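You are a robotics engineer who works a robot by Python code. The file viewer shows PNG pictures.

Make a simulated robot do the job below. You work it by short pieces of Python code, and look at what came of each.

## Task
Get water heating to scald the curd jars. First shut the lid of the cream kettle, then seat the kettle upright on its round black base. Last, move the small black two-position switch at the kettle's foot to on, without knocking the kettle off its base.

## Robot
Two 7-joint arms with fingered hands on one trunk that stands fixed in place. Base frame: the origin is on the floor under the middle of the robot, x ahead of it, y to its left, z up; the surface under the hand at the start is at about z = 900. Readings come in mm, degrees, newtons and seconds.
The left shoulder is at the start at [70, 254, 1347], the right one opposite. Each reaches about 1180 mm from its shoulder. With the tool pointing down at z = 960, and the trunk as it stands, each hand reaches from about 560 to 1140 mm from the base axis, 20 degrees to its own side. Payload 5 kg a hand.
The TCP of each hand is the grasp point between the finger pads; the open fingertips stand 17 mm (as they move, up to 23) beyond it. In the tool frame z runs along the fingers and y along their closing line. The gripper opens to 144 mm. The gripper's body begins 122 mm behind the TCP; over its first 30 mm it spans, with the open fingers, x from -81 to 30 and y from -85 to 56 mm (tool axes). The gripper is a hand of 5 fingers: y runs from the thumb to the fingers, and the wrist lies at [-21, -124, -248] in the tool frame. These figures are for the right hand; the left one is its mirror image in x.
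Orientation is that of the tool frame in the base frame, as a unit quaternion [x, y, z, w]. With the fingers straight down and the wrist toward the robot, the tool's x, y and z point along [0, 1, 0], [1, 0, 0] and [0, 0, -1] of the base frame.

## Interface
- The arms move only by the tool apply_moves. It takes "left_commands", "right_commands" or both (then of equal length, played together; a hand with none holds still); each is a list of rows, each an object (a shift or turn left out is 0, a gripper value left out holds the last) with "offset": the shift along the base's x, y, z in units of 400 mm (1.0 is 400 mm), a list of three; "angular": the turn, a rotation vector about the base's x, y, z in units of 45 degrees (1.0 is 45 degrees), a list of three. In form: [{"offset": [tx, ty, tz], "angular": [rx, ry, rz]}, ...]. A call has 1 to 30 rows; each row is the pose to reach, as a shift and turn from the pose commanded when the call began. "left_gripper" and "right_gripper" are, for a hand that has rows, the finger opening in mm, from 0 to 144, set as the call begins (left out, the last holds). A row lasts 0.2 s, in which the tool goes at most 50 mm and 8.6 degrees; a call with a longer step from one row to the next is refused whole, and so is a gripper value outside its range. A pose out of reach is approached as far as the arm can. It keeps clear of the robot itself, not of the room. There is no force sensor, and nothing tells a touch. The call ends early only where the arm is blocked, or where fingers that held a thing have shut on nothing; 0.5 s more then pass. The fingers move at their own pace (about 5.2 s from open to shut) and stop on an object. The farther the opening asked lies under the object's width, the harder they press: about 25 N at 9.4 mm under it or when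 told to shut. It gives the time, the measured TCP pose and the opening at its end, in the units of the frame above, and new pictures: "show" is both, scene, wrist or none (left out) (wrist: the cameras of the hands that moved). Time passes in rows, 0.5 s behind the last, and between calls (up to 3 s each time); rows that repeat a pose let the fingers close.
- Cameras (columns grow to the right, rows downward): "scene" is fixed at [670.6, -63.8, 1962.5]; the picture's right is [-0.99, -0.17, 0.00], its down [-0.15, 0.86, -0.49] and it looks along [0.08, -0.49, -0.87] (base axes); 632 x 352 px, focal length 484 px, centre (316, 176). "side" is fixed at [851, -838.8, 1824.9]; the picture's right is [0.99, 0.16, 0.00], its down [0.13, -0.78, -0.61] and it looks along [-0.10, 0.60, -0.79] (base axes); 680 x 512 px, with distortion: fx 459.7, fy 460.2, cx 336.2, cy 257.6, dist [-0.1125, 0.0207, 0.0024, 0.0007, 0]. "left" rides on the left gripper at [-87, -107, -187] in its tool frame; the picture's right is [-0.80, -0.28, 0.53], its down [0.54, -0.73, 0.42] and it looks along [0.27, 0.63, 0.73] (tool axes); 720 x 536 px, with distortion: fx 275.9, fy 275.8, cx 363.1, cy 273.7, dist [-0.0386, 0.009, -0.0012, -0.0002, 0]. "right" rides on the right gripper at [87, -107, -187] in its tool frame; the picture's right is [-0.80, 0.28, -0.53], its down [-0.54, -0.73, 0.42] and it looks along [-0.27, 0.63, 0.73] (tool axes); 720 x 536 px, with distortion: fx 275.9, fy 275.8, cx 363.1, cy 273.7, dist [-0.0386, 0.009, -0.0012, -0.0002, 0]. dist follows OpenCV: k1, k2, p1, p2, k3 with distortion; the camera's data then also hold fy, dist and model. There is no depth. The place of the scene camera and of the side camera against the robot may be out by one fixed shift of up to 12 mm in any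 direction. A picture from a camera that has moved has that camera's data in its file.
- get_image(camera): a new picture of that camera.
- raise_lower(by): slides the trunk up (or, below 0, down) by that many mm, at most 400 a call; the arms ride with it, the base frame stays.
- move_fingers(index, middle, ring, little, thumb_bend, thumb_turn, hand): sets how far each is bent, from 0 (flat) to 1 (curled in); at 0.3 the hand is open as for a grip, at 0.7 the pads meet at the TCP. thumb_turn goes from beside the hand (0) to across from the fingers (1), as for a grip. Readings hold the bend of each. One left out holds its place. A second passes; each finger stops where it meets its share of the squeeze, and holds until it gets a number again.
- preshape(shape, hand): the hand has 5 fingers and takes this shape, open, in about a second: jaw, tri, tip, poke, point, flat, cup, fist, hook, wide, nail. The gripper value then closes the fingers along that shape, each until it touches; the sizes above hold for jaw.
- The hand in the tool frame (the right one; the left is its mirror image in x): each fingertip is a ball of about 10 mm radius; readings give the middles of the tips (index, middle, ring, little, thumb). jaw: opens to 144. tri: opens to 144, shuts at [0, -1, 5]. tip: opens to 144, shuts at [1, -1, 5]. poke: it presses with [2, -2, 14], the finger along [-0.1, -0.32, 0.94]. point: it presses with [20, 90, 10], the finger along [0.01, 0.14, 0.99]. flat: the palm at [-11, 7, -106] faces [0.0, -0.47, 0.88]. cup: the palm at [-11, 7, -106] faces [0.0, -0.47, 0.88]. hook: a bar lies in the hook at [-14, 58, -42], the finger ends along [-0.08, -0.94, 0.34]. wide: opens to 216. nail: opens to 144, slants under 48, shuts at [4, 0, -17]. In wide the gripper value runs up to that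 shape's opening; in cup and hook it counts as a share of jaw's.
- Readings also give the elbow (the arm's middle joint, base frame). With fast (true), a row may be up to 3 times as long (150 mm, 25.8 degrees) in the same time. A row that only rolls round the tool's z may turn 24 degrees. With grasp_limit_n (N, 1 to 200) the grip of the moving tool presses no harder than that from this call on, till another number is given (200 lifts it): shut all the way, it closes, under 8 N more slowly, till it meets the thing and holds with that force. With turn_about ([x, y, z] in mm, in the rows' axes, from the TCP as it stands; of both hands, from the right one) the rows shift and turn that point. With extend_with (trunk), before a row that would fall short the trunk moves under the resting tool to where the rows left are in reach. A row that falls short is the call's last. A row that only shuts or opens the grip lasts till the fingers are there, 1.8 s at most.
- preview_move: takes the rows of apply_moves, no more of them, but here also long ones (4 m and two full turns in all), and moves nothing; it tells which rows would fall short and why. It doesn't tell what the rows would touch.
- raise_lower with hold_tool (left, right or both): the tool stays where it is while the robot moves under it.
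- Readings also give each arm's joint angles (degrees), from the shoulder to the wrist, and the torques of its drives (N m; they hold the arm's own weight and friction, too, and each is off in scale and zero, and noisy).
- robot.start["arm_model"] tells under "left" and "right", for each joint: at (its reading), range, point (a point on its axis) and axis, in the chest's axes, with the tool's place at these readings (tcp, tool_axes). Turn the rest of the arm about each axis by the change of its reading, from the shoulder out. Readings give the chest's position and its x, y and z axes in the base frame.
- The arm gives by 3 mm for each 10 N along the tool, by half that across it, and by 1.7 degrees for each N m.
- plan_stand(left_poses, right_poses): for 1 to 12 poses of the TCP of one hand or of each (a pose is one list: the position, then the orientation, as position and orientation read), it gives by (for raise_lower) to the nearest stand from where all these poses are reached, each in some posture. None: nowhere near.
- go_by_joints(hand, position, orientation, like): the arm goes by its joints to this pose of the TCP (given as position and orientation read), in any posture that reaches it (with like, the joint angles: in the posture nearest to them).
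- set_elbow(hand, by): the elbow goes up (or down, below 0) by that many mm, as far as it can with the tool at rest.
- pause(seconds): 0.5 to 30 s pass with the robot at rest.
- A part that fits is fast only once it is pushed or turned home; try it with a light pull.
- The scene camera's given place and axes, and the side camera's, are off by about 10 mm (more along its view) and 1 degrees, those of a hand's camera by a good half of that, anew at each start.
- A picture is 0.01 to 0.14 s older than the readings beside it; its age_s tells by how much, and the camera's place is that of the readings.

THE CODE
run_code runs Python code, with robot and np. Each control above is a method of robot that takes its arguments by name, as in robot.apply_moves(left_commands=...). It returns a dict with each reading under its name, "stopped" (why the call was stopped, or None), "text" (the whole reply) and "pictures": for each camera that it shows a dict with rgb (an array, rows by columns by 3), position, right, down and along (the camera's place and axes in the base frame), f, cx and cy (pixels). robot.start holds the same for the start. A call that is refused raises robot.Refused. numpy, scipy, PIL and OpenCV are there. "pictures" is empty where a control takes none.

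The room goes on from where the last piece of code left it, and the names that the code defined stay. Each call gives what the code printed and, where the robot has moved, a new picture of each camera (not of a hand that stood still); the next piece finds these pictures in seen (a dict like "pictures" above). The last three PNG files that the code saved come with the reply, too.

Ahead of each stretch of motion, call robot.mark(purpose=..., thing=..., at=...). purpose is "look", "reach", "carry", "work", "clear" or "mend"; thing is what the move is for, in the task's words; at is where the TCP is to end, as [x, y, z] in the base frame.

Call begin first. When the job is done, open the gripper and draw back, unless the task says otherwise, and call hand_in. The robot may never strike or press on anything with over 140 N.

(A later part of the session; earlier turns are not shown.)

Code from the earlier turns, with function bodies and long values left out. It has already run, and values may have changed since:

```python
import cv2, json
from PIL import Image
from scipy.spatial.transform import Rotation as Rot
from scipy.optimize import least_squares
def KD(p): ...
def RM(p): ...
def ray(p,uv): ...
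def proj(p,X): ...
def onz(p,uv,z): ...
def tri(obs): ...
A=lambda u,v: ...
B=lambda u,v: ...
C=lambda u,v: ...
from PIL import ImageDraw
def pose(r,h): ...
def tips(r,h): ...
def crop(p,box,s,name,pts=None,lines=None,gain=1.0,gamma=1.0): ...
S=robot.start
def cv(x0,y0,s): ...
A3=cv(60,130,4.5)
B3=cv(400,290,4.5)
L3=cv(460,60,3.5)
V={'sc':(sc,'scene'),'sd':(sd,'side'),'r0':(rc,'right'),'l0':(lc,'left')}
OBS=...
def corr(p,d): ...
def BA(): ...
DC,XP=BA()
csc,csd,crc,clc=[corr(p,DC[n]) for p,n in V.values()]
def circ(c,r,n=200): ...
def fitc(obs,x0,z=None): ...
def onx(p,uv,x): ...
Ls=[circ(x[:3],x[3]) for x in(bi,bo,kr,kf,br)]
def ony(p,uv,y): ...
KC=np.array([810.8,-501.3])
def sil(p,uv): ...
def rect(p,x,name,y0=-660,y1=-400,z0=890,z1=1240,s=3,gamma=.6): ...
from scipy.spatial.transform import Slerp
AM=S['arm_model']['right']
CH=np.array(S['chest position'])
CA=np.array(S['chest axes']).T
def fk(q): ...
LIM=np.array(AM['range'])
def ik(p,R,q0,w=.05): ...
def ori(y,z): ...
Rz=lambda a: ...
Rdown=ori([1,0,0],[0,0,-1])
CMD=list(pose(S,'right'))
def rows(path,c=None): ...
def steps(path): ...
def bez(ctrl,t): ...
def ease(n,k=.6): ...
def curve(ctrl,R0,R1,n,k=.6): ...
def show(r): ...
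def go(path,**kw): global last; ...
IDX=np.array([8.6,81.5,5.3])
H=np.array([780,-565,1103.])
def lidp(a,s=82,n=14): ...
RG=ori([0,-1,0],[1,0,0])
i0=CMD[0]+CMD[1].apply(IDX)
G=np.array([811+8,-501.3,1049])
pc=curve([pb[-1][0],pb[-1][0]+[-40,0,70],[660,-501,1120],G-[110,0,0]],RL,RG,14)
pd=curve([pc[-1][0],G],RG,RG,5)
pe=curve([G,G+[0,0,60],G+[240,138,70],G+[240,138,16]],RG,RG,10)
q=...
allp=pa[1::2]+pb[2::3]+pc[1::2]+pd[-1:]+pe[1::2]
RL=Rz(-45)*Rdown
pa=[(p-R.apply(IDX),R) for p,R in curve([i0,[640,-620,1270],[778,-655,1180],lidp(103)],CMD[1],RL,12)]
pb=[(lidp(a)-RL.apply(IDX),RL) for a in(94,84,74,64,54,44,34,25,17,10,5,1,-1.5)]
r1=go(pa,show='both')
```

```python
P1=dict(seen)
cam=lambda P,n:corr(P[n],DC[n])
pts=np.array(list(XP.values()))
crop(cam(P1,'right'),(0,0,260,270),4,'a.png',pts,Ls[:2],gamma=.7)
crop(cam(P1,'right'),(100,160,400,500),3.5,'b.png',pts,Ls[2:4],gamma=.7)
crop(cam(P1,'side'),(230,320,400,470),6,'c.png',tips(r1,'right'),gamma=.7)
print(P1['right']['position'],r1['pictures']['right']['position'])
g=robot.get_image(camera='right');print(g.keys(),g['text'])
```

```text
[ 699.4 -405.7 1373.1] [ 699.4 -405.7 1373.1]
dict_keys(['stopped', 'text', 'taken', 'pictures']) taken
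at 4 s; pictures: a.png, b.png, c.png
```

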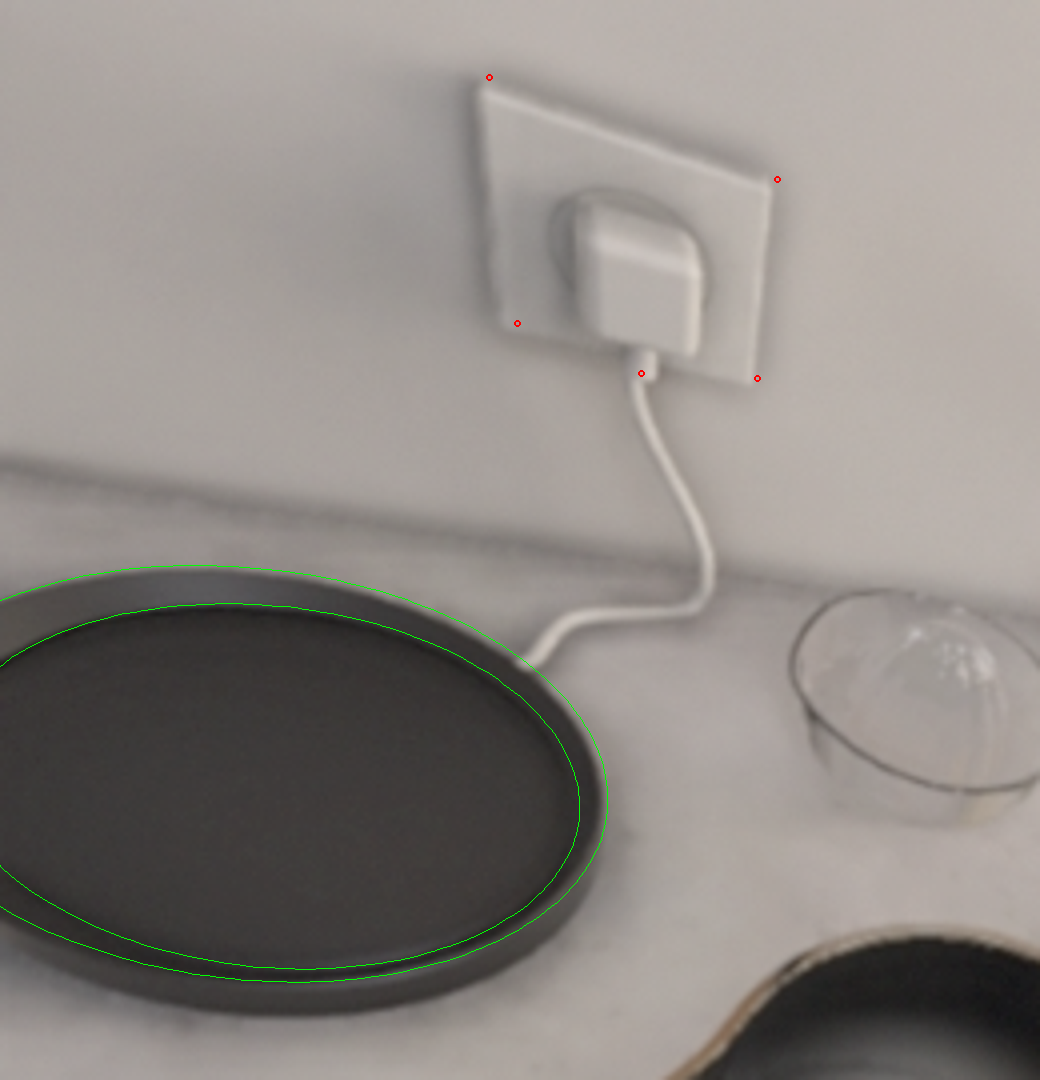

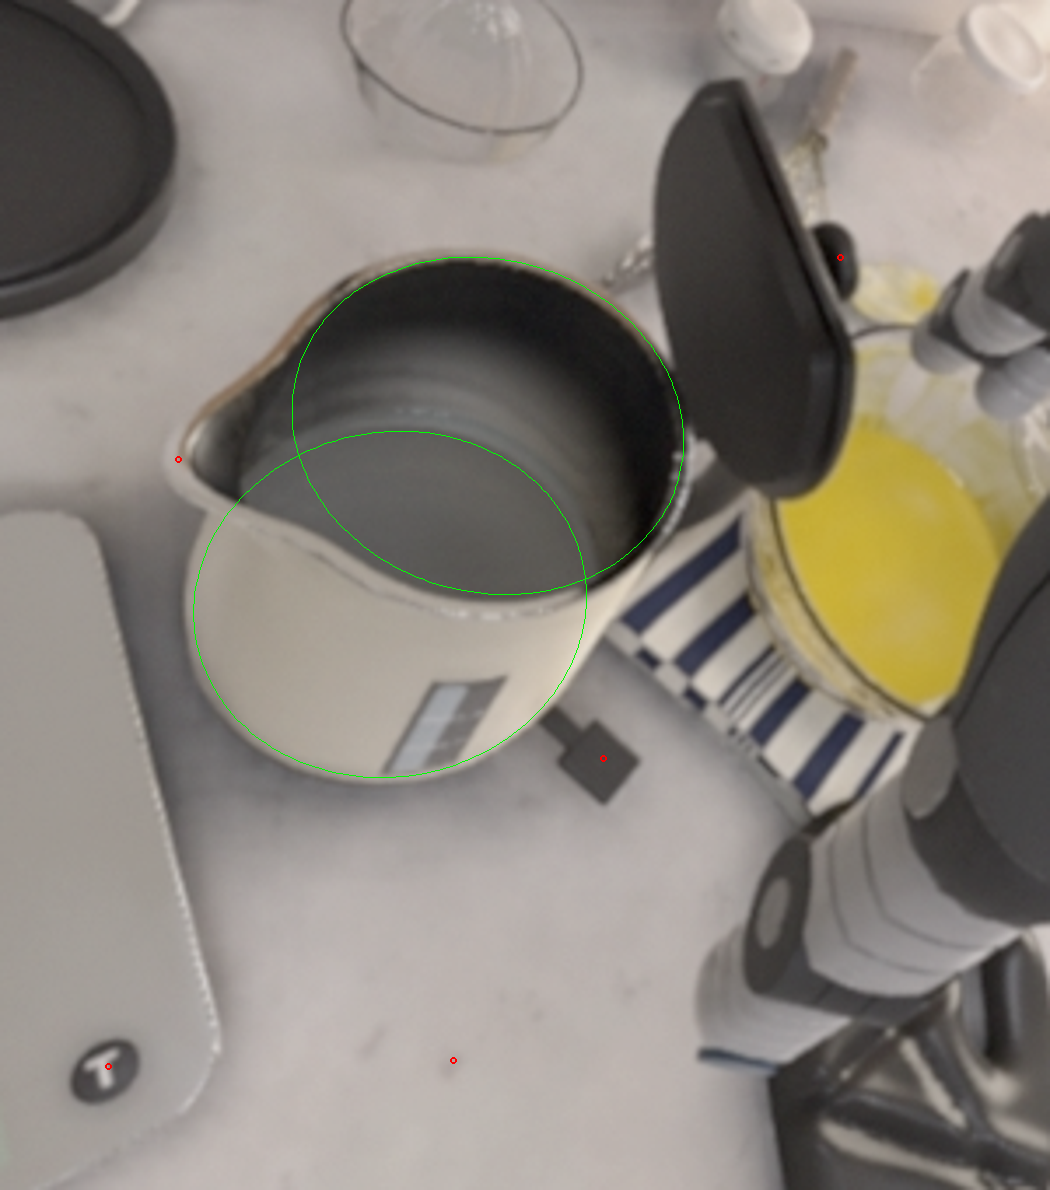

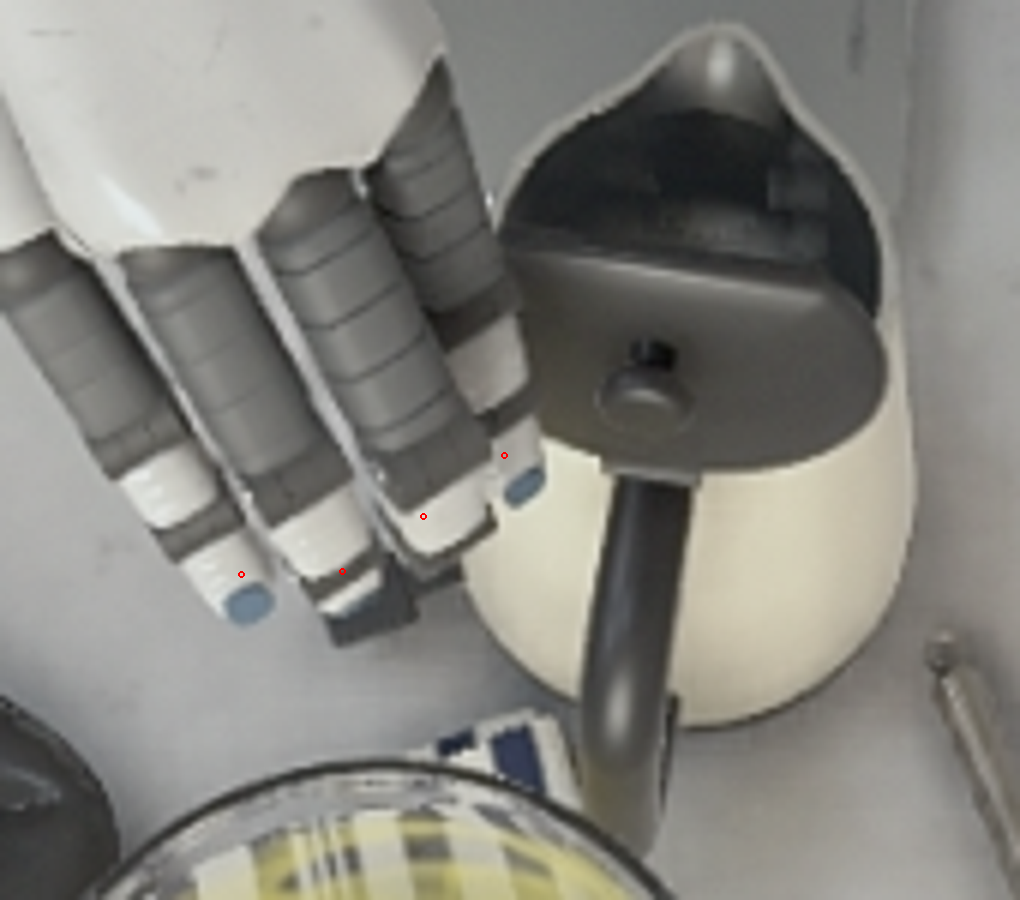

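```python
pb=[(lidp(a)-RL.apply(IDX),RL) for a in(97,87,77,66,55,44,34,25,17,10,5,1,-2.5)]
robot.mark(purpose='work',thing='lid of the cream kettle',at=pb[-1][0].tolist())
r2=go(pb,show='both')
print(tips(r2,'right'))
crop(cam(r2['pictures'],'right'),(200,160,480,480),3.5,'a.png',gamma=.7)
```

```text
stopped None
clock 7.1
right_position [713.4, -428.7, 1120.2]
right_orientation [0.923, 0.385, 0.001, 0.001]
right_gripper_width 143.6
right_bend [0.3, 0.3, 0.3, 0.3, 0.3, 0.97]
right_fingertips [[8.2, 81.1, 5.3], [-15.8, 81.9, 6.4], [-39.4, 83.9, -0.3], [-61.0, 80.0, -26.5], [-0.2, -82.7, 3.4]]
right_joint angles [-38.5, 133.5, 25.1, 115.3, 71.6, -63.8, 108.5]
right_joint torques [29.92, 14.95, 13.51, -7.72, -2.04, -0.81, -0.24]
right_elbow [305.7, -583.7, 1583.7]
chest position [8.6, -2.7, 1345.2]
err [-2.9  2.2  1.5] [-0.1 -0.1  0.3]
[[ 776.8 -479.9 1115.1]
 [ 760.5 -497.6 1114. ]
 [ 745.3 -515.7 1120.7]
 [ 727.3 -528.3 1146.8]
 [ 654.5 -370.7 1116.6]]
at 7 s; pictures: scene, right, side, a.png
```

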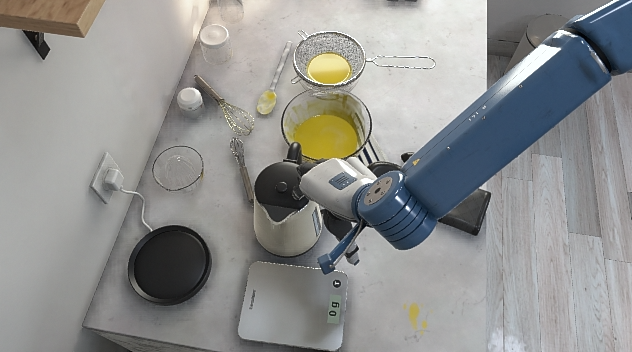

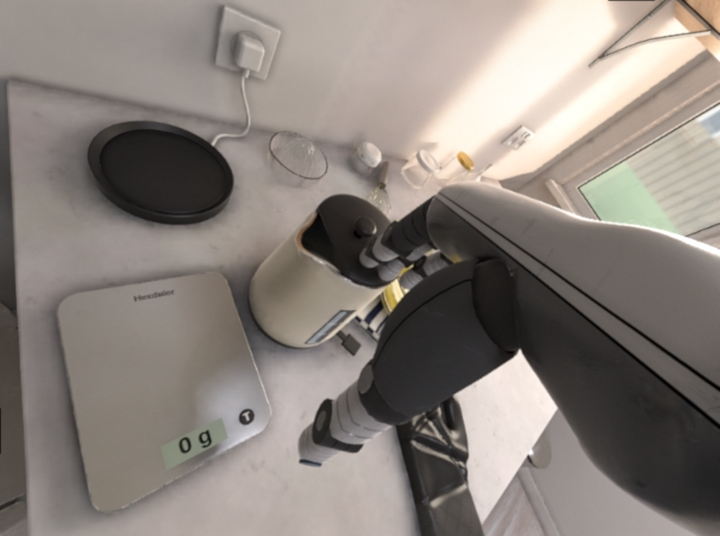

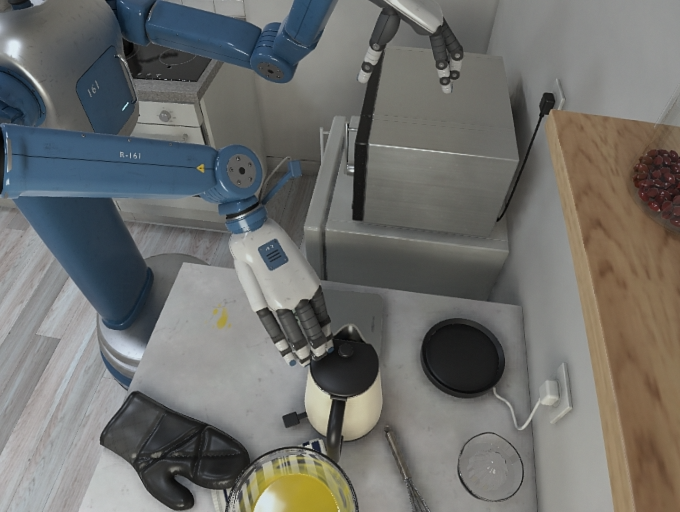

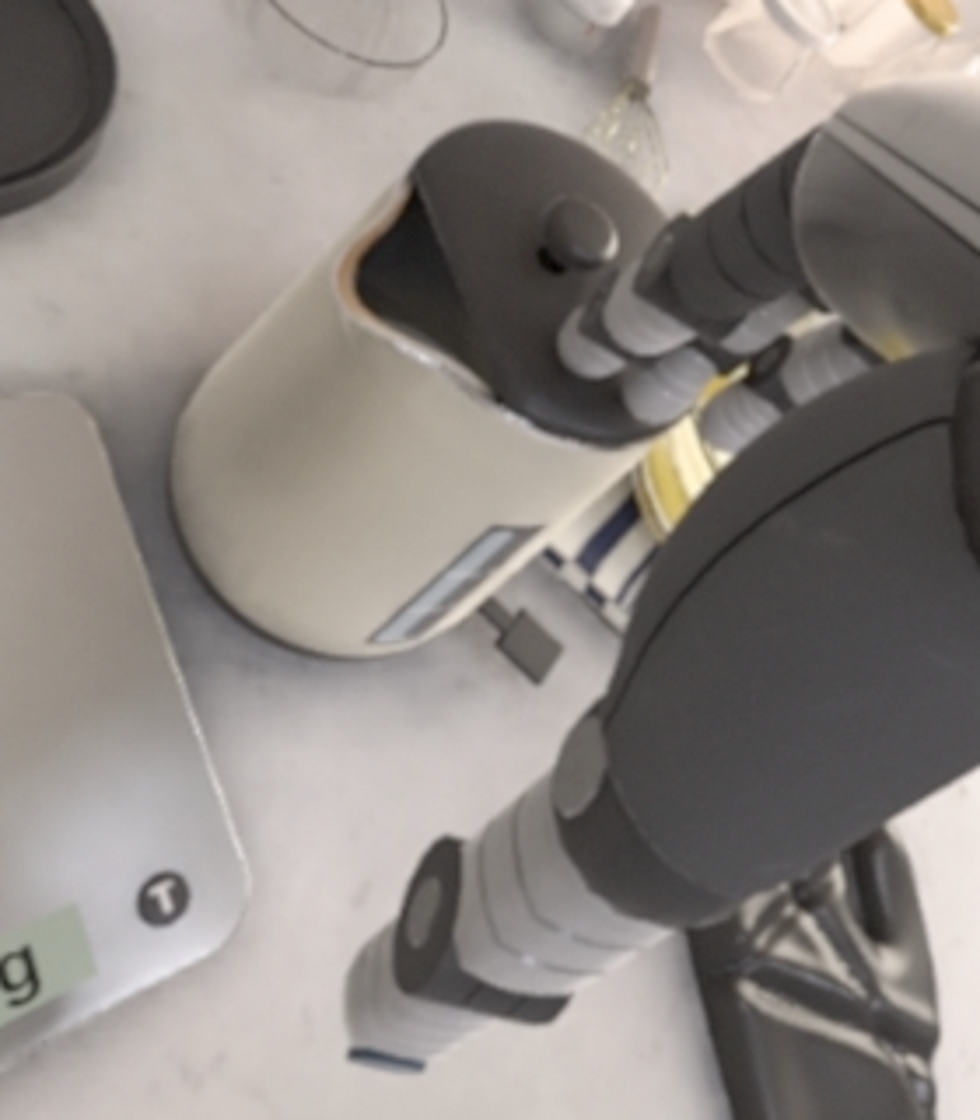

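```python
P2=dict(seen)
crop(cam(P2,'scene'),(240,130,340,260),8,'a.png',gamma=.6)
crop(cam(P2,'side'),(290,310,400,440),8,'b.png',gamma=.6)
crop(cam(P2,'right'),(0,0,300,320),3.5,'c.png',gamma=.7)
```

```text
at 7 s; pictures: a.png, b.png, c.png
```

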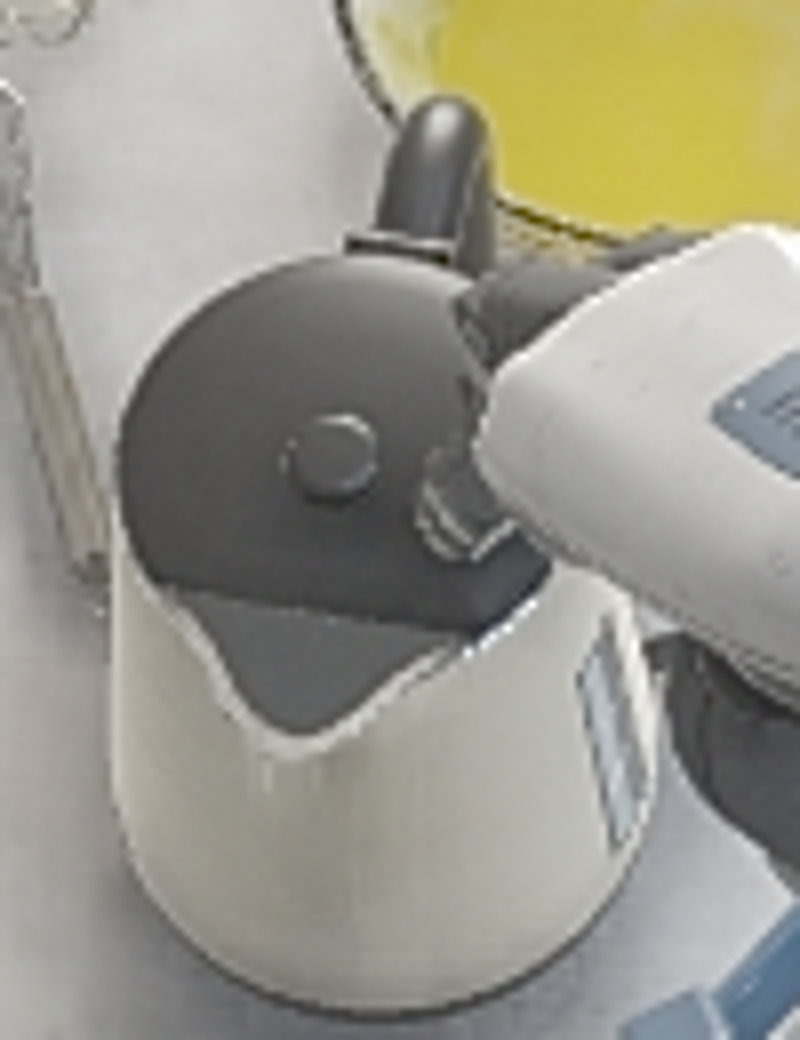

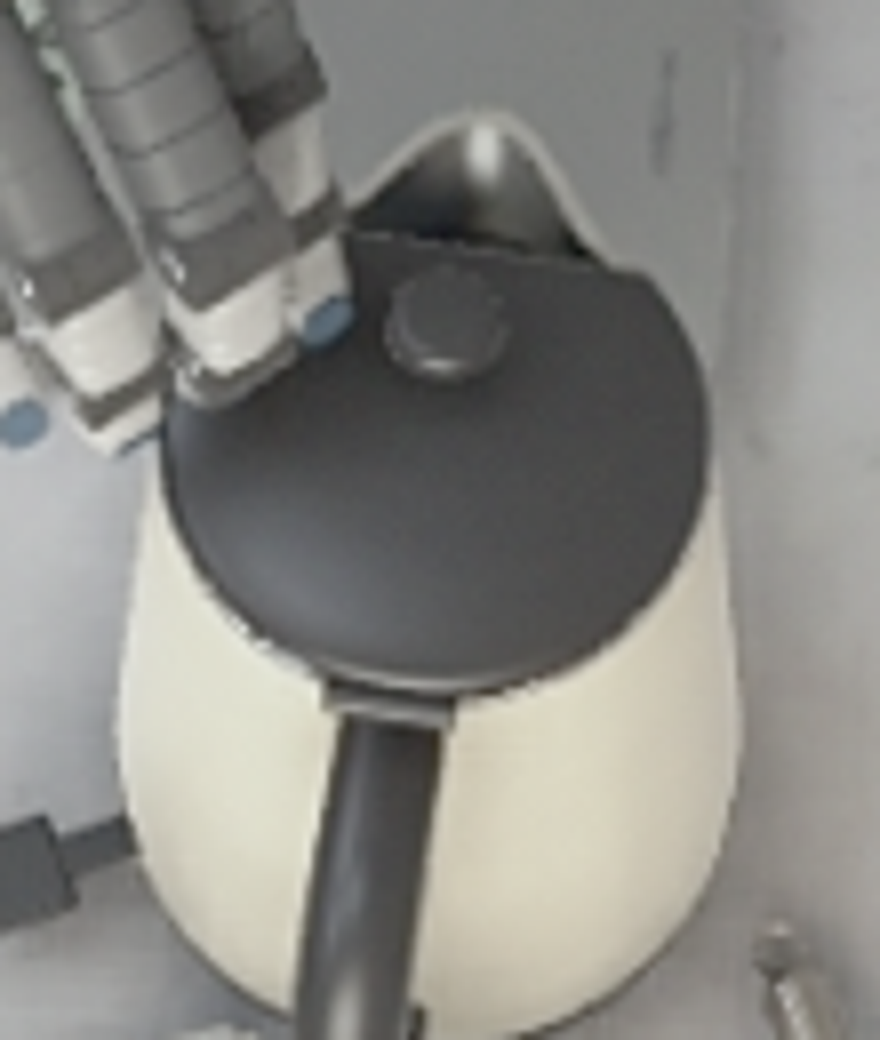

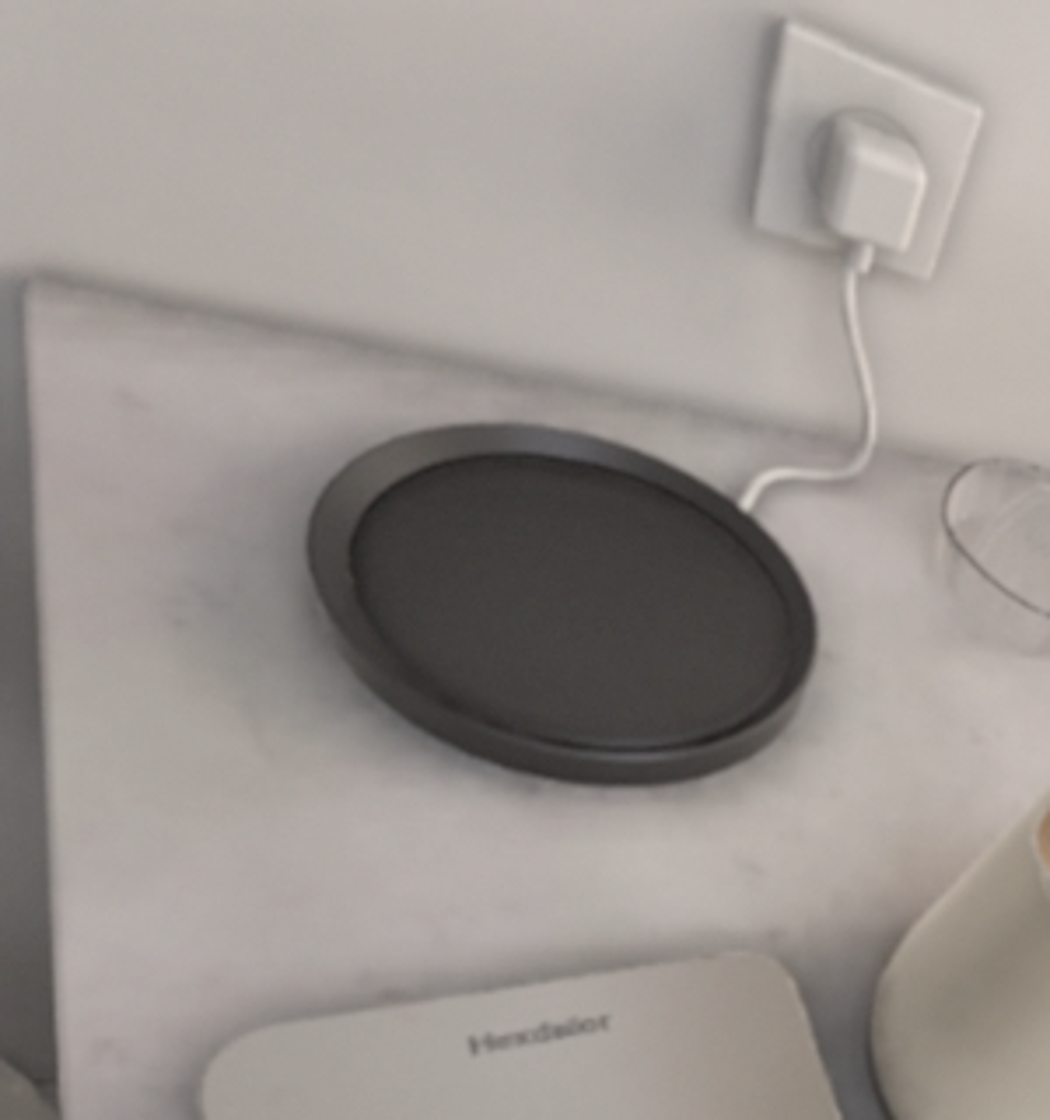

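```python
V['r1']=(P1['right'],'right');V['r2']=(P2['right'],'right')
R1a=cv(0,0,4);R1b=cv(100,160,3.5);R2a=cv(200,160,3.5);R2c=cv(0,0,3.5);A6=cv(240,130,8);B6=cv(290,310,8)
for n,uv in dict(o1=R1a(484,93),o2=R1a(771,187),o3=R1a(506,326),o4=R1a(754,383),cord=R1a(641,380),T=R1b(105,1071),switch=R1b(599,762),t_sp=R1b(449,1068),spout=R1b(174,462),zero=(44,504.5),logo=(32,335)).items():OBS[n]['r1']=uv
for n,uv in dict(o1=R2c(788,22),o2=R2c(982,110),o3=R2c(756,225),o4=R2c(930,278),cord=R2c(855,270),T=R2a(163,899),switch=R2a(529,648),t_c1=R2c(27,275),logo=R2c(540,1033),zero=(185,444.5)).items():OBS[n]['r2']=uv
OBS['knob2']=dict(sc=A6(329,457),sd=B6(446,324),r2=R2a(580,232))
OBS['lidc1']=dict(sc=A6(152,582),sd=B6(645,272),r2=R2a(411,178))
OBS['lidc2']=dict(sc=A6(474,637),r2=R2a(498,398))
DC,XP=BA()
csc,csd,crc,clc,cr1,cr2=[corr(p,DC[n]) for p,n in V.values()]
bi=fitc([(csc,[A3(*q) for q in[(333,630),(360,540),(430,472),(520,454),(600,478),(450,760),(370,718)]]),
 (csd,[B3(*q) for q in[(240,152),(160,185),(350,180),(430,270),(445,330),(415,415)]]),
 (clc,[L3(*q) for q in[(272,610),(310,540),(440,483),(540,503),(600,580),(310,682)]]),(cr2,[R2c(*q) for q in[(350,555),(400,480),(520,453),(660,485)]])],[1040,-360,915,80])
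bo=fitc([(csc,[A3(*q) for q in[(306,630),(335,535),(420,452),(520,428),(610,455),(335,720)]]),
 (csd,[B3(*q) for q in[(250,126),(160,155),(370,165),(450,250),(471,320),(450,405)]]),
 (clc,[L3(*q) for q in[(251,605),(290,522),(440,463),(550,487),(625,570)]]),
 (cr2,[R2c(*q) for q in[(307,545),(360,460),(500,423),(660,460),(780,545),(818,635),(630,757)]]),(cr1,[R1a(*q) for q in[(200,569),(400,605),(603,800),(300,984)]])],[1040,-360,925,90])
kr=fitc([(csc,[A(*q) for q in[(217,480),(245,395),(310,340),(553,450),(535,530),(228,530)]]),
 (csd,[B(*q) for q in[(325,330),(360,275),(700,400),(680,315)]]),
 (crc,[C(*q) for q in[(560,365),(625,435),(650,510),(560,577),(480,535)]]),(cr1,[R1b(*q) for q in[(470,260),(600,302),(678,430),(640,555),(510,600)]])],[810,-500,1095,55])
kf=fitc([(csc,[A(*q) for q in[(400,886),(300,858),(500,858),(245,812),(565,800)]]),
 (csd,[B(*q) for q in[(530,851),(610,828),(340,795),(385,828)]]),
 (crc,[C(*q) for q in[(160,715),(205,790),(270,842),(320,861)]]),(cr2,[R2a(*q) for q in[(180,540),(240,620),(320,658)]])],[810,-500,903,75])
```

```text
res t_c1 r0 [ 1.4 -1.1]
  res lidc1 sc [0.9 1. ]
  res lidc1 r2 [-0.1 -1.2]
  res lidc2 sc [-1.1  0.5]
kn sc [ 1.1 -0.9]
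kn sc [ 0.2 -1.1]
kn sd [-1.  -0.3]
kn sd [ 0.  -0.9]
kn sd [ 0.3 -0.6]
kn sd [0.1 0.8]
kn r0 [-0.3  1.2]
kn r0 [-1.5  0.6]
kn r0 [-0.8  0.6]
kn l0 [ 0.4 -1.1]
kn l0 [0.3 0.1]
kn l0 [1.1 0.2]
kn r0 [-0.1 -1. ]
kn l0 [-1.  -3.6]
cost 46.55026493282112 zt 901.2528562258569
scene [1.5, -0.92, 12.12, 0.67, -0.04, 0.05]
side [-0.44, -5.52, 6.47, 0.05, -0.15, -0.23]
right [4.44, 2.17, 5.63, -0.06, -0.74, -0.57]
left [-1.26, -5.56, 4.17, -0.56, 0.29, -0.18]
spout [ 809.6 -420.7 1098.1]
switch [ 713.8 -553.6  922.6]
knob [ 809.4 -572.8 1177.7]
T [ 677.4 -377.8  920.3]
zero [ 676.3 -313.5  920.1]
logo [ 849.8 -313.3  920.9]
t_st1 [ 480.8 -327.7  901.3]
t_st2 [ 525.  -358.4  901.1]
t_sp [ 627.  -473.6  901.2]
t_c1 [1195.8 -200.9  901.2]
t_c2 [ 355.9 -204.   901.5]
o1 [1190.1 -439.5 1092.8]
o2 [1190.5 -520.7 1092.6]
o3 [1190.2 -439.7 1011.4]
o4 [1188.8 -520.5 1012.6]
cord [1173.1 -478.8 1014.1]
knob2 [ 810.2 -486.5 1123. ]
lidc1 [ 848.7 -456.4 1096.9]
lidc2 [ 772.  -455.1 1098.7]
[1049.3 -360.6  917.    79.2] rms 1.35
[1050.2 -360.1  923.4   89.2] rms 0.99
[ 809.5 -499.4 1096.2   54.7] rms 1.46
[ 810.9 -499.7  906.1   78.2] rms 0.92
at 7 s; pictures: none, as the robot has not moved
```

```python
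from scipy.optimize import linprog, brentq
KC=np.array([810.3,-499.5]);ZT=901.2
print([sil(crc,C(*q)) for q in[(625,600),(590,652),(545,715),(500,775),(325,400),(285,455),(240,515),(195,575)]])
print([sil(cr2,R2a(*q)) for q in[(400,190),(340,258),(280,312),(220,368),(630,465),(580,512),(530,560)]])
rect(crc,810,'a.png')
def kr_(z): return np.interp(z,[901,920,950,1000,1045,1076,1096],[78,78,76.4,72.5,68,63.5,59.5])
FM={'i':([[9,45,-105],[9,61,-52],[9,73,-18],[8.5,81.3,5.3]],[12,11,10,10],1),
'm':([[-16,46,-108],[-16,89,-58],[-16,92,-18],[-16,82,6.4]],[12,12,10,10],1),
'r':([[-39,46,-103],[-39,85,-58],[-39,89,-23],[-39.4,83.5,0]],[12,11,10,10],1),
'l':([[-61,37,-92],[-61,62,-63],[-61,73,-43],[-61,80,-26.5]],[10,10,9,9],1),
't':([[0,-44,-135],[0,-61,-73],[0,-75,-27],[0,-82.7,3.4]],[20,17,13,11],-1)}
def fpts(k,ang):
    P,r,sg=FM[k];P=np.array(P,float);t=np.linspace(0,3,46)
    Q=np.array([np.interp(t,range(4),P[:,j]) for j in range(3)]).T
    return P[0]+Rot.from_euler('x',sg*ang,degrees=True).apply(Q-P[0]),np.interp(t,range(4),r)
def gap(k,ang,p,R):
    Q,r=fpts(k,ang);W=p+R.apply(Q);d=np.linalg.norm(W[:,:2]-KC,axis=1)-kr_(W[:,2])-r;i=d.argmin();return d[i],W[i],W[-1]
def grasp(p,R):
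    out={}
    for k in FM:
        try:a=brentq(lambda a:gap(k,a,p,R)[0],-35,22)
        except: continue
        _,w,tp=gap(k,a,p,R);u=(w[:2]-KC)/np.linalg.norm(w[:2]-KC);sl=(kr_(w[2]-2)-kr_(w[2]+2))/4
        n=-np.r_[u,sl];out[k]=(a,np.r_[KC+u*kr_(w[2]),w[2]],n/np.linalg.norm(n),tp)
    return out
def minmu(g,W=13,bar=False):
    com=np.r_[KC+[0,-5],965]
    cs=[(v[1],v[2],(25,25) if k=='t' else (3,11)) for k,v in g.items()]
    if bar: cs.append((np.array([810,g['i'][3][1],1070]),np.array([0,0,1.]),(0,7)))
    def feas(mu):
        cols=[];Au=[];bu=[];m=12
        for j,(c,n,lim) in enumerate(cs):
            t1=np.cross(n,[.3,.2,.9]);t1/=np.linalg.norm(t1);t2=np.cross(n,t1)
            for a in np.arange(m)*2*np.pi/m:
                f=n+mu*(np.cos(a)*t1+np.sin(a)*t2);cols.append(np.r_[f,np.cross(c-com,f)/100])
            row=np.zeros(m*len(cs));row[j*m:(j+1)*m]=1;Au+=[row,-row];bu+=[lim[1]+.01,-lim[0]]
        return linprog(np.zeros(len(cols)),Au,bu,np.array(cols).T,[0,0,W,0,0,0]).status==0
    lo,hi=0,2
    for _ in range(8):
        mid=(lo+hi)/2
        if feas(mid):hi=mid
        else:lo=mid
    return round(hi,2)
def gpose(zc,yc,yaw,pitch,h):
    R=Rz(yaw)*Rot.from_euler('y',pitch,degrees=True)*ori([0,-1,0],[1,0,0]);return np.r_[KC,h]-R.apply([0,yc,zc]),R
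for pitch in(0,10,20):
  for zc,yc in((10,0),(-5,0),(-5,-10),(-15,-8),(-22,-12)):
    p,R=gpose(zc,yc,0,pitch,1049);g=grasp(p,R)
    print(pitch,zc,yc,'mu',minmu(g),minmu(g,bar=True),{k:(round(v[0]),round(np.degrees(np.arcsin(-v[2][0])))) for k,v in g.items()},'itip',g['i'][3]-np.r_[KC,0] if 'i' in g else None)
```

```text
[(np.float64(64.0), np.float64(1076.8)), (np.float64(68.0), np.float64(1044.9)), (np.float64(72.5), np.float64(1001.9)), (np.float64(76.6), np.float64(955.9)), (np.float64(68.6), np.float64(1061.9)), (np.float64(70.7), np.float64(1027.0)), (np.float64(73.6), np.float64(985.1)), (np.float64(76.9), np.float64(939.3))]
[(np.float64(57.3), np.float64(1084.3)), (np.float64(60.7), np.float64(1041.8)), (np.float64(67.6), np.float64(999.1)), (np.float64(75.5), np.float64(948.0)), (np.float64(61.6), np.float64(1074.2)), (np.float64(65.9), np.float64(1041.1)), (np.float64(71.3), np.float64(1003.1))]
0 10 0 mu 0.68 0.32 {'i': (1, -18), 'm': (1, -2), 'r': (1, -6), 'l': (4, -24), 't': (1, -16)} itip [  -3.9  -78.9 1057.5]
0 -5 0 mu 0.68 0.32 {'i': (-3, -23), 'm': (2, 9), 'r': (1, 4), 'l': (0, -23), 't': (-1, -23)} itip [   8.6  -86.1 1057.5]
0 -5 -10 mu 0.7 0.34 {'i': (4, -17), 'm': (7, 11), 'r': (7, 6), 'l': (8, -16), 't': (-7, -28)} itip [  12.8  -82.6 1057.5]
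0 -15 -8 mu 0.65 0.33 {'i': (1, -21), 'm': (7, 18), 'r': (7, 13), 'l': (2, -29), 't': (-9, -29)} itip [  20.6  -88.3 1057.5]
0 -22 -12 mu 0.62 0.34 {'i': (2, -19), 'm': (11, 25), 'r': (10, 19), 'l': (-2, -43), 't': (-14, -35)} itip [  28.4  -89.9 1057.5]
10 10 0 mu 0.69 0.34 {'i': (1, -17), 'm': (2, -4), 'r': (2, -11), 'l': (8, -30), 't': (1, -16)} itip [  -2.4  -78.9 1058.1]
10 -5 0 mu 0.73 0.33 {'i': (-3, -23), 'm': (2, 7), 'r': (1, -1), 'l': (3, -21), 't': (-1, -20)} itip [   9.9  -86.1 1055.9]
10 -5 -10 mu 0.77 0.38 {'i': (4, -16), 'm': (7, 8), 'r': (6, 1), 'l': (10, -18), 't': (-6, -27)} itip [  14.1  -82.5 1055.1]
10 -15 -8 mu 0.77 0.38 {'i': (0, -20), 'm': (7, 16), 'r': (6, 8), 'l': (6, -16), 't': (-8, -29)} itip [  21.8  -88.4 1053.8]
10 -22 -12 mu 0.76 0.4 {'i': (2, -17), 'm': (10, 22), 'r': (9, 13), 'l': (8, -15), 't': (-13, -33)} itip [  29.4  -89.9 1052.4]
20 10 0 mu 0.67 0.34 {'i': (1, -16), 'm': (2, -6), 'r': (3, -15), 'l': (12, -36), 't': (1, -14)} itip [  -0.9  -79.1 1058.4]
20 -5 0 mu 0.79 0.37 {'i': (-3, -23), 'm': (1, 4), 'r': (1, -6), 'l': (6, -27), 't': (-1, -22)} itip [  10.8  -86.8 1054.1]
20 -5 -10 mu 0.81 0.39 {'i': (4, -14), 'm': (6, 6), 'r': (7, -4), 'l': (13, -24), 't': (-6, -26)} itip [  14.9  -82.8 1052.6]
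20 -15 -8 mu 0.84 0.41 {'i': (0, -19), 'm': (6, 13), 'r': (5, 2), 'l': (9, -19), 't': (-8, -28)} itip [  22.1  -88.8 1050. ]
20 -22 -12 mu 0.88 0.46 {'i': (2, -17), 'm': (9, 18), 'r': (8, 8), 'l': (10, -13), 't': (-13, -33)} itip [  29.4  -90.4 1047.3]
at 7 s; pictures: a.png
```

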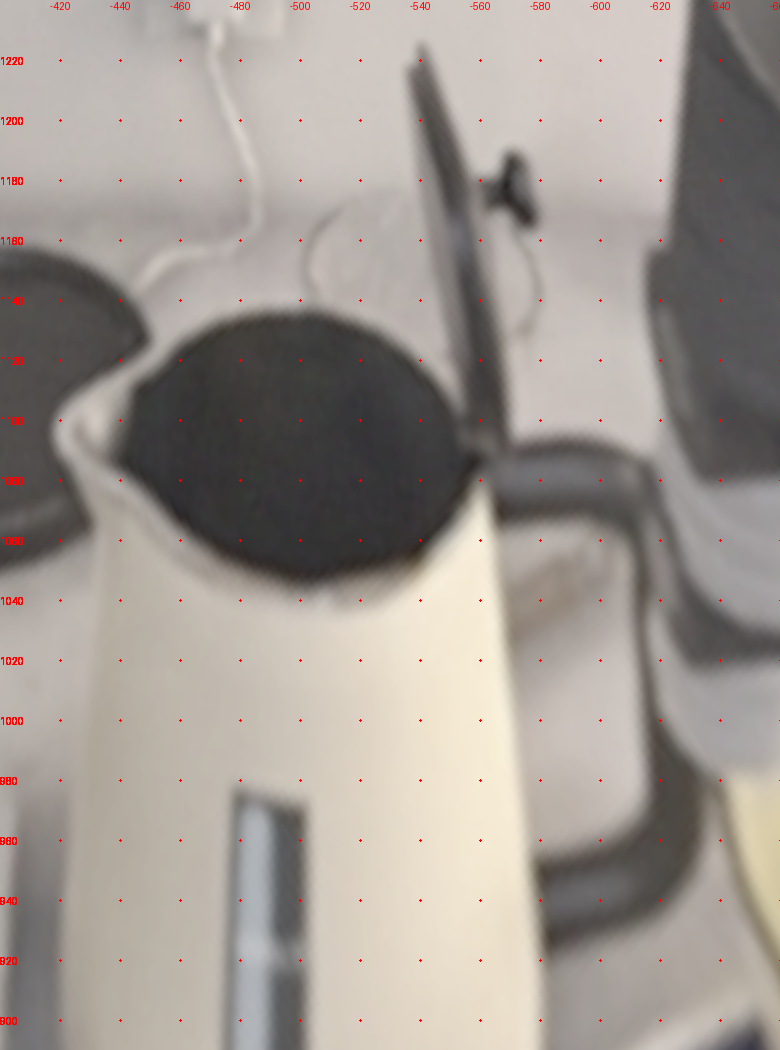

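```python
G,RG=gpose(-6,-1,5,0,1047)
PA=np.array([675,-497,1049.])
def clear(p,R,ang=0,kc=None,dz=0):
    kc=KC if kc is None else kc
    o=[]
    for k in FM:
        Q,r=fpts(k,ang);W=p+R.apply(Q)-[0,0,dz];rho=np.linalg.norm(W[:,:2]-kc,axis=1)
        dr=rho-kr_(W[:,2]);dzz=W[:,2]-1102
        dk=np.where((dr>0)&(dzz>0),np.hypot(dr,dzz),np.maximum(dr,dzz))-r
        db=np.hypot(np.maximum(np.linalg.norm(W[:,:2]-[759,-728],axis=1)-107,0),np.maximum(W[:,2]+dz-1014,0))-r
        o.append([dk.min(),db.min(),(W[:,2]+dz-r).min()])
    return np.min(o,0)
p0=CMD[0]
pc=curve([p0,p0+[-25,0,45],[650,-470,1110],PA],CMD[1],RG,16)
q=np.array(last['right_joint angles'])
for (p,R),s in zip(pc,steps(pc)):
    q,e=ik(p,R,q);print(p,s,clear(p,R),q,fk(q)[2][3])
print(robot.preview_move(right_commands=rows(pc+curve([PA,G],RG,RG,4)+curve([G,G+[0,0,60],G+[240,139,70],G+[240,139,16]],RG,RG,8)))['text'])
print(G,clear(G,RG,-7))
```

```text
[ 713.9 -431.  1122.7] [4.7 3.1] [   4.9  139.5 1106.9] [-39.1 132.3  25.  115.2  69.3 -62.6 111.2] [ 299.7 -589.4 1580.2]
[ 710.4 -431.6 1127.3] [5.8 4.3] [  10.3  141.8 1109.7] [-37.8 129.9  24.7 117.7  65.4 -62.7 115.8] [ 285.3 -603.2 1573.5]
[ 705.9 -432.8 1131.5] [6.3 5.3] [  15.4  143.3 1111.9] [-36.6 126.6  24.3 120.7  60.2 -63.2 121.5] [ 268.2 -620.4 1561.6]
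[ 700.5 -434.9 1134.4] [6.5 6.1] [  20.7  143.2 1112.8] [-35.6 122.6  23.8 124.   53.7 -64.2 127.8] [ 249.1 -640.1 1543.1]
[ 694.6 -438.2 1135.4] [6.8 6.8] [  26.1  141.1 1112.1] [-35.2 117.9  23.5 127.4  46.1 -65.7 134.5] [ 229.  -660.5 1517.3]
[ 688.4 -442.5 1134. ] [7.7 7.3] [  31.3  136.5 1109.3] [-35.8 112.8  23.1 130.6  37.4 -67.5 141.3] [ 208.8 -679.5 1485.5]
[ 682.4 -447.7 1130. ] [9.  7.7] [  36.3  129.5 1104.7] [-37.5 107.8  22.7 133.3  27.9 -69.3 148.4] [ 189.9 -694.8 1451.2]
[ 676.9 -453.8 1123.6] [10.4  7.8] [  39.3  120.3 1098.2] [-40.6 103.7  22.4 135.1  17.6 -70.8 156.2] [ 174.5 -704.8 1420.2]
[ 672.4 -460.5 1115.1] [11.7  7.8] [  43.4  109.3 1085.5] [-45.1 101.4  22.2 136.    7.1 -72.5 165.7] [ 166.9 -709.5 1398.5]
[ 669.2 -467.3 1105.1] [12.6  7.7] [  49.    97.5 1067.4] [-65.5  97.2  39.1 135.7  -2.9 -74.6 171.5] [ 154.1 -714.8 1355.9]
[ 667.5 -474.  1094.1] [13.   7.3] [  55.7   85.5 1048.8] [-65.5  92.4  39.4 135.8  -5.9 -70.9 171.5] [ 118.7 -719.9 1339.9]
[ 667.3 -480.3 1083. ] [12.8  6.8] [  62.9   74.3 1030.7] [-13.   60.2  -7.4 132.4 -22.5 -68.  156.1] [  50.3 -657.  1108.8]
[ 668.4 -485.9 1072.3] [12.1  6.1] [  66.3   64.7 1013.9] [-13.8  55.5  -7.9 129.9 -30.5 -65.6 161.6] [  38.9 -636.3 1077.8]
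[ 670.4 -490.7 1062.7] [10.9  5.3] [ 66.8  57.4 999.3] [-13.9  51.5  -8.6 127.2 -37.3 -63.7 166.8] [  32.  -616.2 1052.2]
[ 672.8 -494.4 1054.8] [9.1 4.3] [ 66.4  52.5 987.5] [-13.6  48.3  -9.1 124.8 -42.6 -62.3 171.3] [  28.9 -599.  1032.5]
[ 675. -497. 1049.] [6.7 3.1] [ 65.8  49.5 978. ] [-13.9  42.4  -6.6 122.9 -46.7 -58.5 171.5] [  19.5 -565.5 1000.6]
right hand would fall short: row 11, 12, 13, 14, 15, 16, 17, 18, 19, 20, 21, 22, 23, 24, 25, 26, 27, 28 (row 11: joint 1, 7 at its end (1 is at the shoulder); short by 11.0 mm and 6.0 degrees; another posture of the arm reaches the last pose; with extend_with the robot looks for a place from which the rows are in reach)
right fingertips at the last pose, as now bent (base frame): [[1067.0, -440.0, 1073.0], [1068.0, -441.0, 1048.0], [1062.0, -442.0, 1025.0], [1035.0, -442.0, 1003.0], [1051.0, -277.0, 1064.0]]
[ 816.4 -500.  1047. ] [  5.6  14.  976. ]
at 7 s; pictures: scene, side
```

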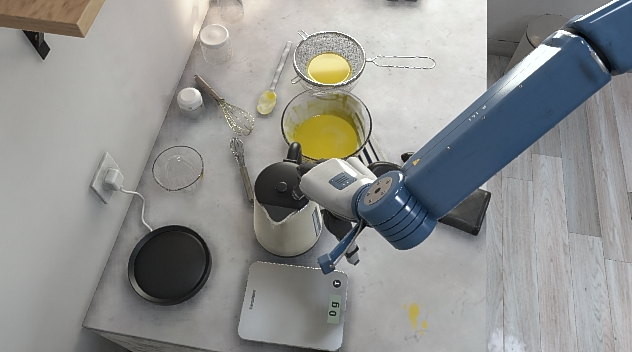

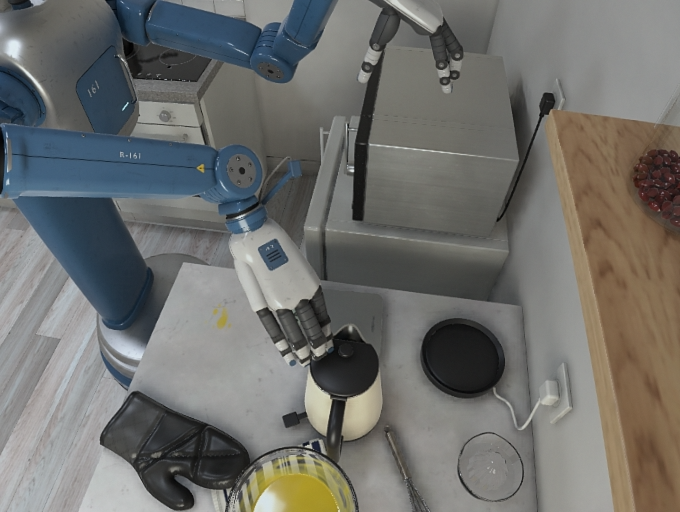

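```python
def gpose(zc,yc,yaw,pitch,roll,hidx):
    R=Rz(yaw)*Rot.from_euler('y',pitch,degrees=True)*Rot.from_euler('x',-roll,degrees=True)*ori([0,-1,0],[1,0,0])
    p=np.r_[KC,0]-R.apply([0,yc,zc]);p[2]=hidx-R.apply([8.6,88,-3])[2];return p,R
def ike(p,R,q0,ez):
    def res(q):
        a,b,J=fk(q);return np.r_[a-p,(b*R.inv()).as_rotvec()*300,.1*(J[3][2]-ez)]
    s=least_squares(res,q0);return s.x,fk(s.x)[2][3]
qu=np.array([0,45,-10,115,-45,-60,165.]);qf=np.array([0,45,-10,115,135,60,-15.])
for pitch,roll in((0,0),(0,8),(4,8),(0,14),(5,14),(5,20)):
    p,R=gpose(-6,-1,5,pitch,roll,1056);g=grasp(p,R)
    print(pitch,roll,p,'mu',minmu(g),minmu(g,bar=True),minmu(g,W=18,bar=True),{k:(round(v[0]),round(np.degrees(np.arcsin(-v[2][0]))),round(v[1][2])) for k,v in g.items()},'wrist',p+R.apply([-21,-124,-248]))
    for d in([-140,0,0],[0,0,0],[240,139,16]):
        print('    ',*ike(p+d,R,qu,1020),'|',*ike(p+d,R,qf,1100))
```

```text
0 0 [ 816.4 -500.  1047.4] mu 0.67 0.34 0.43 {'i': (-2, -19, 1056), 'm': (2, 15, 1031), 'r': (2, 10, 1008), 'l': (0, -27, 986), 't': (-2, -30, 1047)} wrist [ 558.5 -398.1 1026.4]
     [-13.2  46.2  -9.4 122.5 -46.5 -61.1 175.1] [  28.4 -587.1 1020. ] | [ -6.1  60.2 -24.5 122.5 136.1  72.2   7.1] [  75.2 -652.1 1100. ]
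     [ 10.6  45.4 -24.  105.3 -41.9 -59.7 175.3] [ 163.4 -576.2 1020. ] | [ 22.7  56.6 -44.9 105.3 142.8  69.    7.7] [ 200.  -630.2 1100. ]
     [ 39.8  17.5 -29.4  66.8 -53.  -50.7 171. ] [ 382.  -377.4 1020. ] | [ 52.1  28.9 -60.3  66.8 144.   62.9   5.8] [ 414.9 -452.6 1100. ]
0 8 [ 816.4 -500.  1035.2] mu 0.55 0.37 0.44 {'i': (-4, -21, 1054), 'm': (3, 15, 1030), 'r': (4, 11, 1007), 'l': (6, -12, 985), 't': (-4, -30, 1024)} wrist [ 558.9 -402.2  997.2]
     [-13.3  46.3 -11.6 119.3 -55.2 -60.1 175.8] [  27.4 -587.  1020. ] | [ -4.7  60.4 -28.6 119.3 128.8  73.    6.3] [  80. -652. 1100.]
     [ 10.6  45.6 -26.3 102.3 -50.2 -58.9 176.2] [ 162.6 -576.4 1020. ] | [ 23.9  56.5 -48.9 102.3 135.8  69.8   7.3] [ 204.  -628.8 1100. ]
     [ 39.8  17.9 -31.6  63.6 -61.3 -49.7 173.7] [ 381.2 -379.4 1020. ] | [ 52.5  28.5 -63.9  63.6 138.1  63.1   6.4] [ 417. -449. 1100.]
4 8 [ 816.4 -500.  1035.1] mu 0.59 0.37 0.44 {'i': (-4, -20, 1057), 'm': (3, 15, 1029), 'r': (4, 9, 1007), 'l': (7, -11, 986), 't': (-4, -30, 1027)} wrist [ 556.8 -402.3 1014.4]
     [-13.8  46.1  -9.6 121.3 -49.6 -59.8 168.9] [  24.4 -586.6 1020. ] | [ -6.5  60.2 -25.1 121.3 133.3  71.6   0.5] [  73.1 -652.1 1100. ]
     [ 10.1  45.5 -24.4 104.3 -44.9 -58.7 169.3] [ 160.1 -577.1 1020. ] | [ 22.5  56.7 -45.8 104.3 140.1  68.6   1.3] [ 198.5 -630.7 1100. ]
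     [ 39.7  18.2 -30.7  66.  -55.4 -50.1 165.7] [ 380.  -382.4 1020. ] | [ 52.1  29.2 -61.8  66.  142.1  62.6  -0.3] [ 413.9 -454.3 1100. ]
0 14 [ 816.4 -499.9 1026.4] mu 0.52 0.45 0.52 {'i': (-6, -22, 1053), 'm': (3, 15, 1029), 'r': (6, 11, 1006), 'l': (10, -8, 983), 't': (-6, -32, 1007)} wrist [ 559.3 -406.8  976. ]
     [-13.3  46.5 -13.  116.7 -61.6 -59.7 176.4] [  27.5 -587.  1020. ] | [ -3.5  60.6 -31.6 116.7 123.7  73.7   5.5] [  84.  -651.9 1100. ]
     [ 10.7  45.7 -28.   99.9 -56.3 -58.5 177. ] [ 162.8 -576.4 1020. ] | [ 24.8  56.3 -51.8  99.9 130.9  70.4   7. ] [ 207.5 -627.5 1100. ]
     [ 39.9  17.9 -32.9  60.9 -67.8 -49.2 175.8] [ 381.3 -379.3 1020. ] | [ 52.9  28.1 -66.6  60.9 133.9  63.5   6.9] [ 418.9 -445.5 1100. ]
5 14 [ 816.4 -499.9 1026.2] mu 0.53 0.43 0.51 {'i': (-6, -22, 1056), 'm': (3, 15, 1028), 'r': (6, 10, 1006), 'l': (11, -7, 985), 't': (-5, -31, 1011)} wrist [ 555.8 -407.1  997.6]
     [-14.3  46.1 -10.3 119.4 -54.7 -58.4 167.8] [  21.7 -586.2 1020. ] | [ -6.4  60.3 -26.7 119.4 128.9  71.2  -1.5] [  73.3 -652.1 1100. ]
     [  9.8  45.7 -25.3 102.6 -49.7 -57.5 168.2] [ 157.9 -577.8 1020. ] | [ 22.8  56.8 -47.7 102.6 135.9  68.3  -0.5] [ 198.8 -630.6 1100. ]
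     [ 39.6  18.7 -32.1  64.4 -59.9 -49.1 165.5] [ 378.6 -385.8 1020. ] | [ 52.2  29.2 -63.8  64.4 138.6  62.2  -1.5] [ 414.  -454.2 1100. ]
5 20 [ 816.4 -499.9 1017.7] mu 0.56 0.5 0.59 {'i': (-9, -24, 1055), 'm': (3, 16, 1028), 'r': (7, 11, 1005), 'l': (14, -6, 984), 't': (-7, -32, 993)} wrist [ 555.3 -413.   977.4]
     [-14.5  46.2 -11.3 117.  -61.2 -57.2 168.5] [  20.1 -586.  1020. ] | [ -5.8  60.5 -29.  117.  123.5  71.2  -2.1] [  75.2 -652.1 1100. ]
     [  9.6  45.9 -26.6 100.3 -55.9 -56.4 169. ] [ 156.7 -578.1 1020. ] | [ 23.3  56.8 -50.1 100.3 130.8  68.3  -0.8] [ 200.7 -629.9 1100. ]
     [ 39.6  19.  -33.4  62.  -66.1 -48.1 167.5] [ 377.7 -387.7 1020. ] | [ 52.5  29.1 -66.4  62.  134.2  62.   -1.1] [ 415.  -452.5 1100. ]
at 7 s; pictures: none, as the robot has not moved
```

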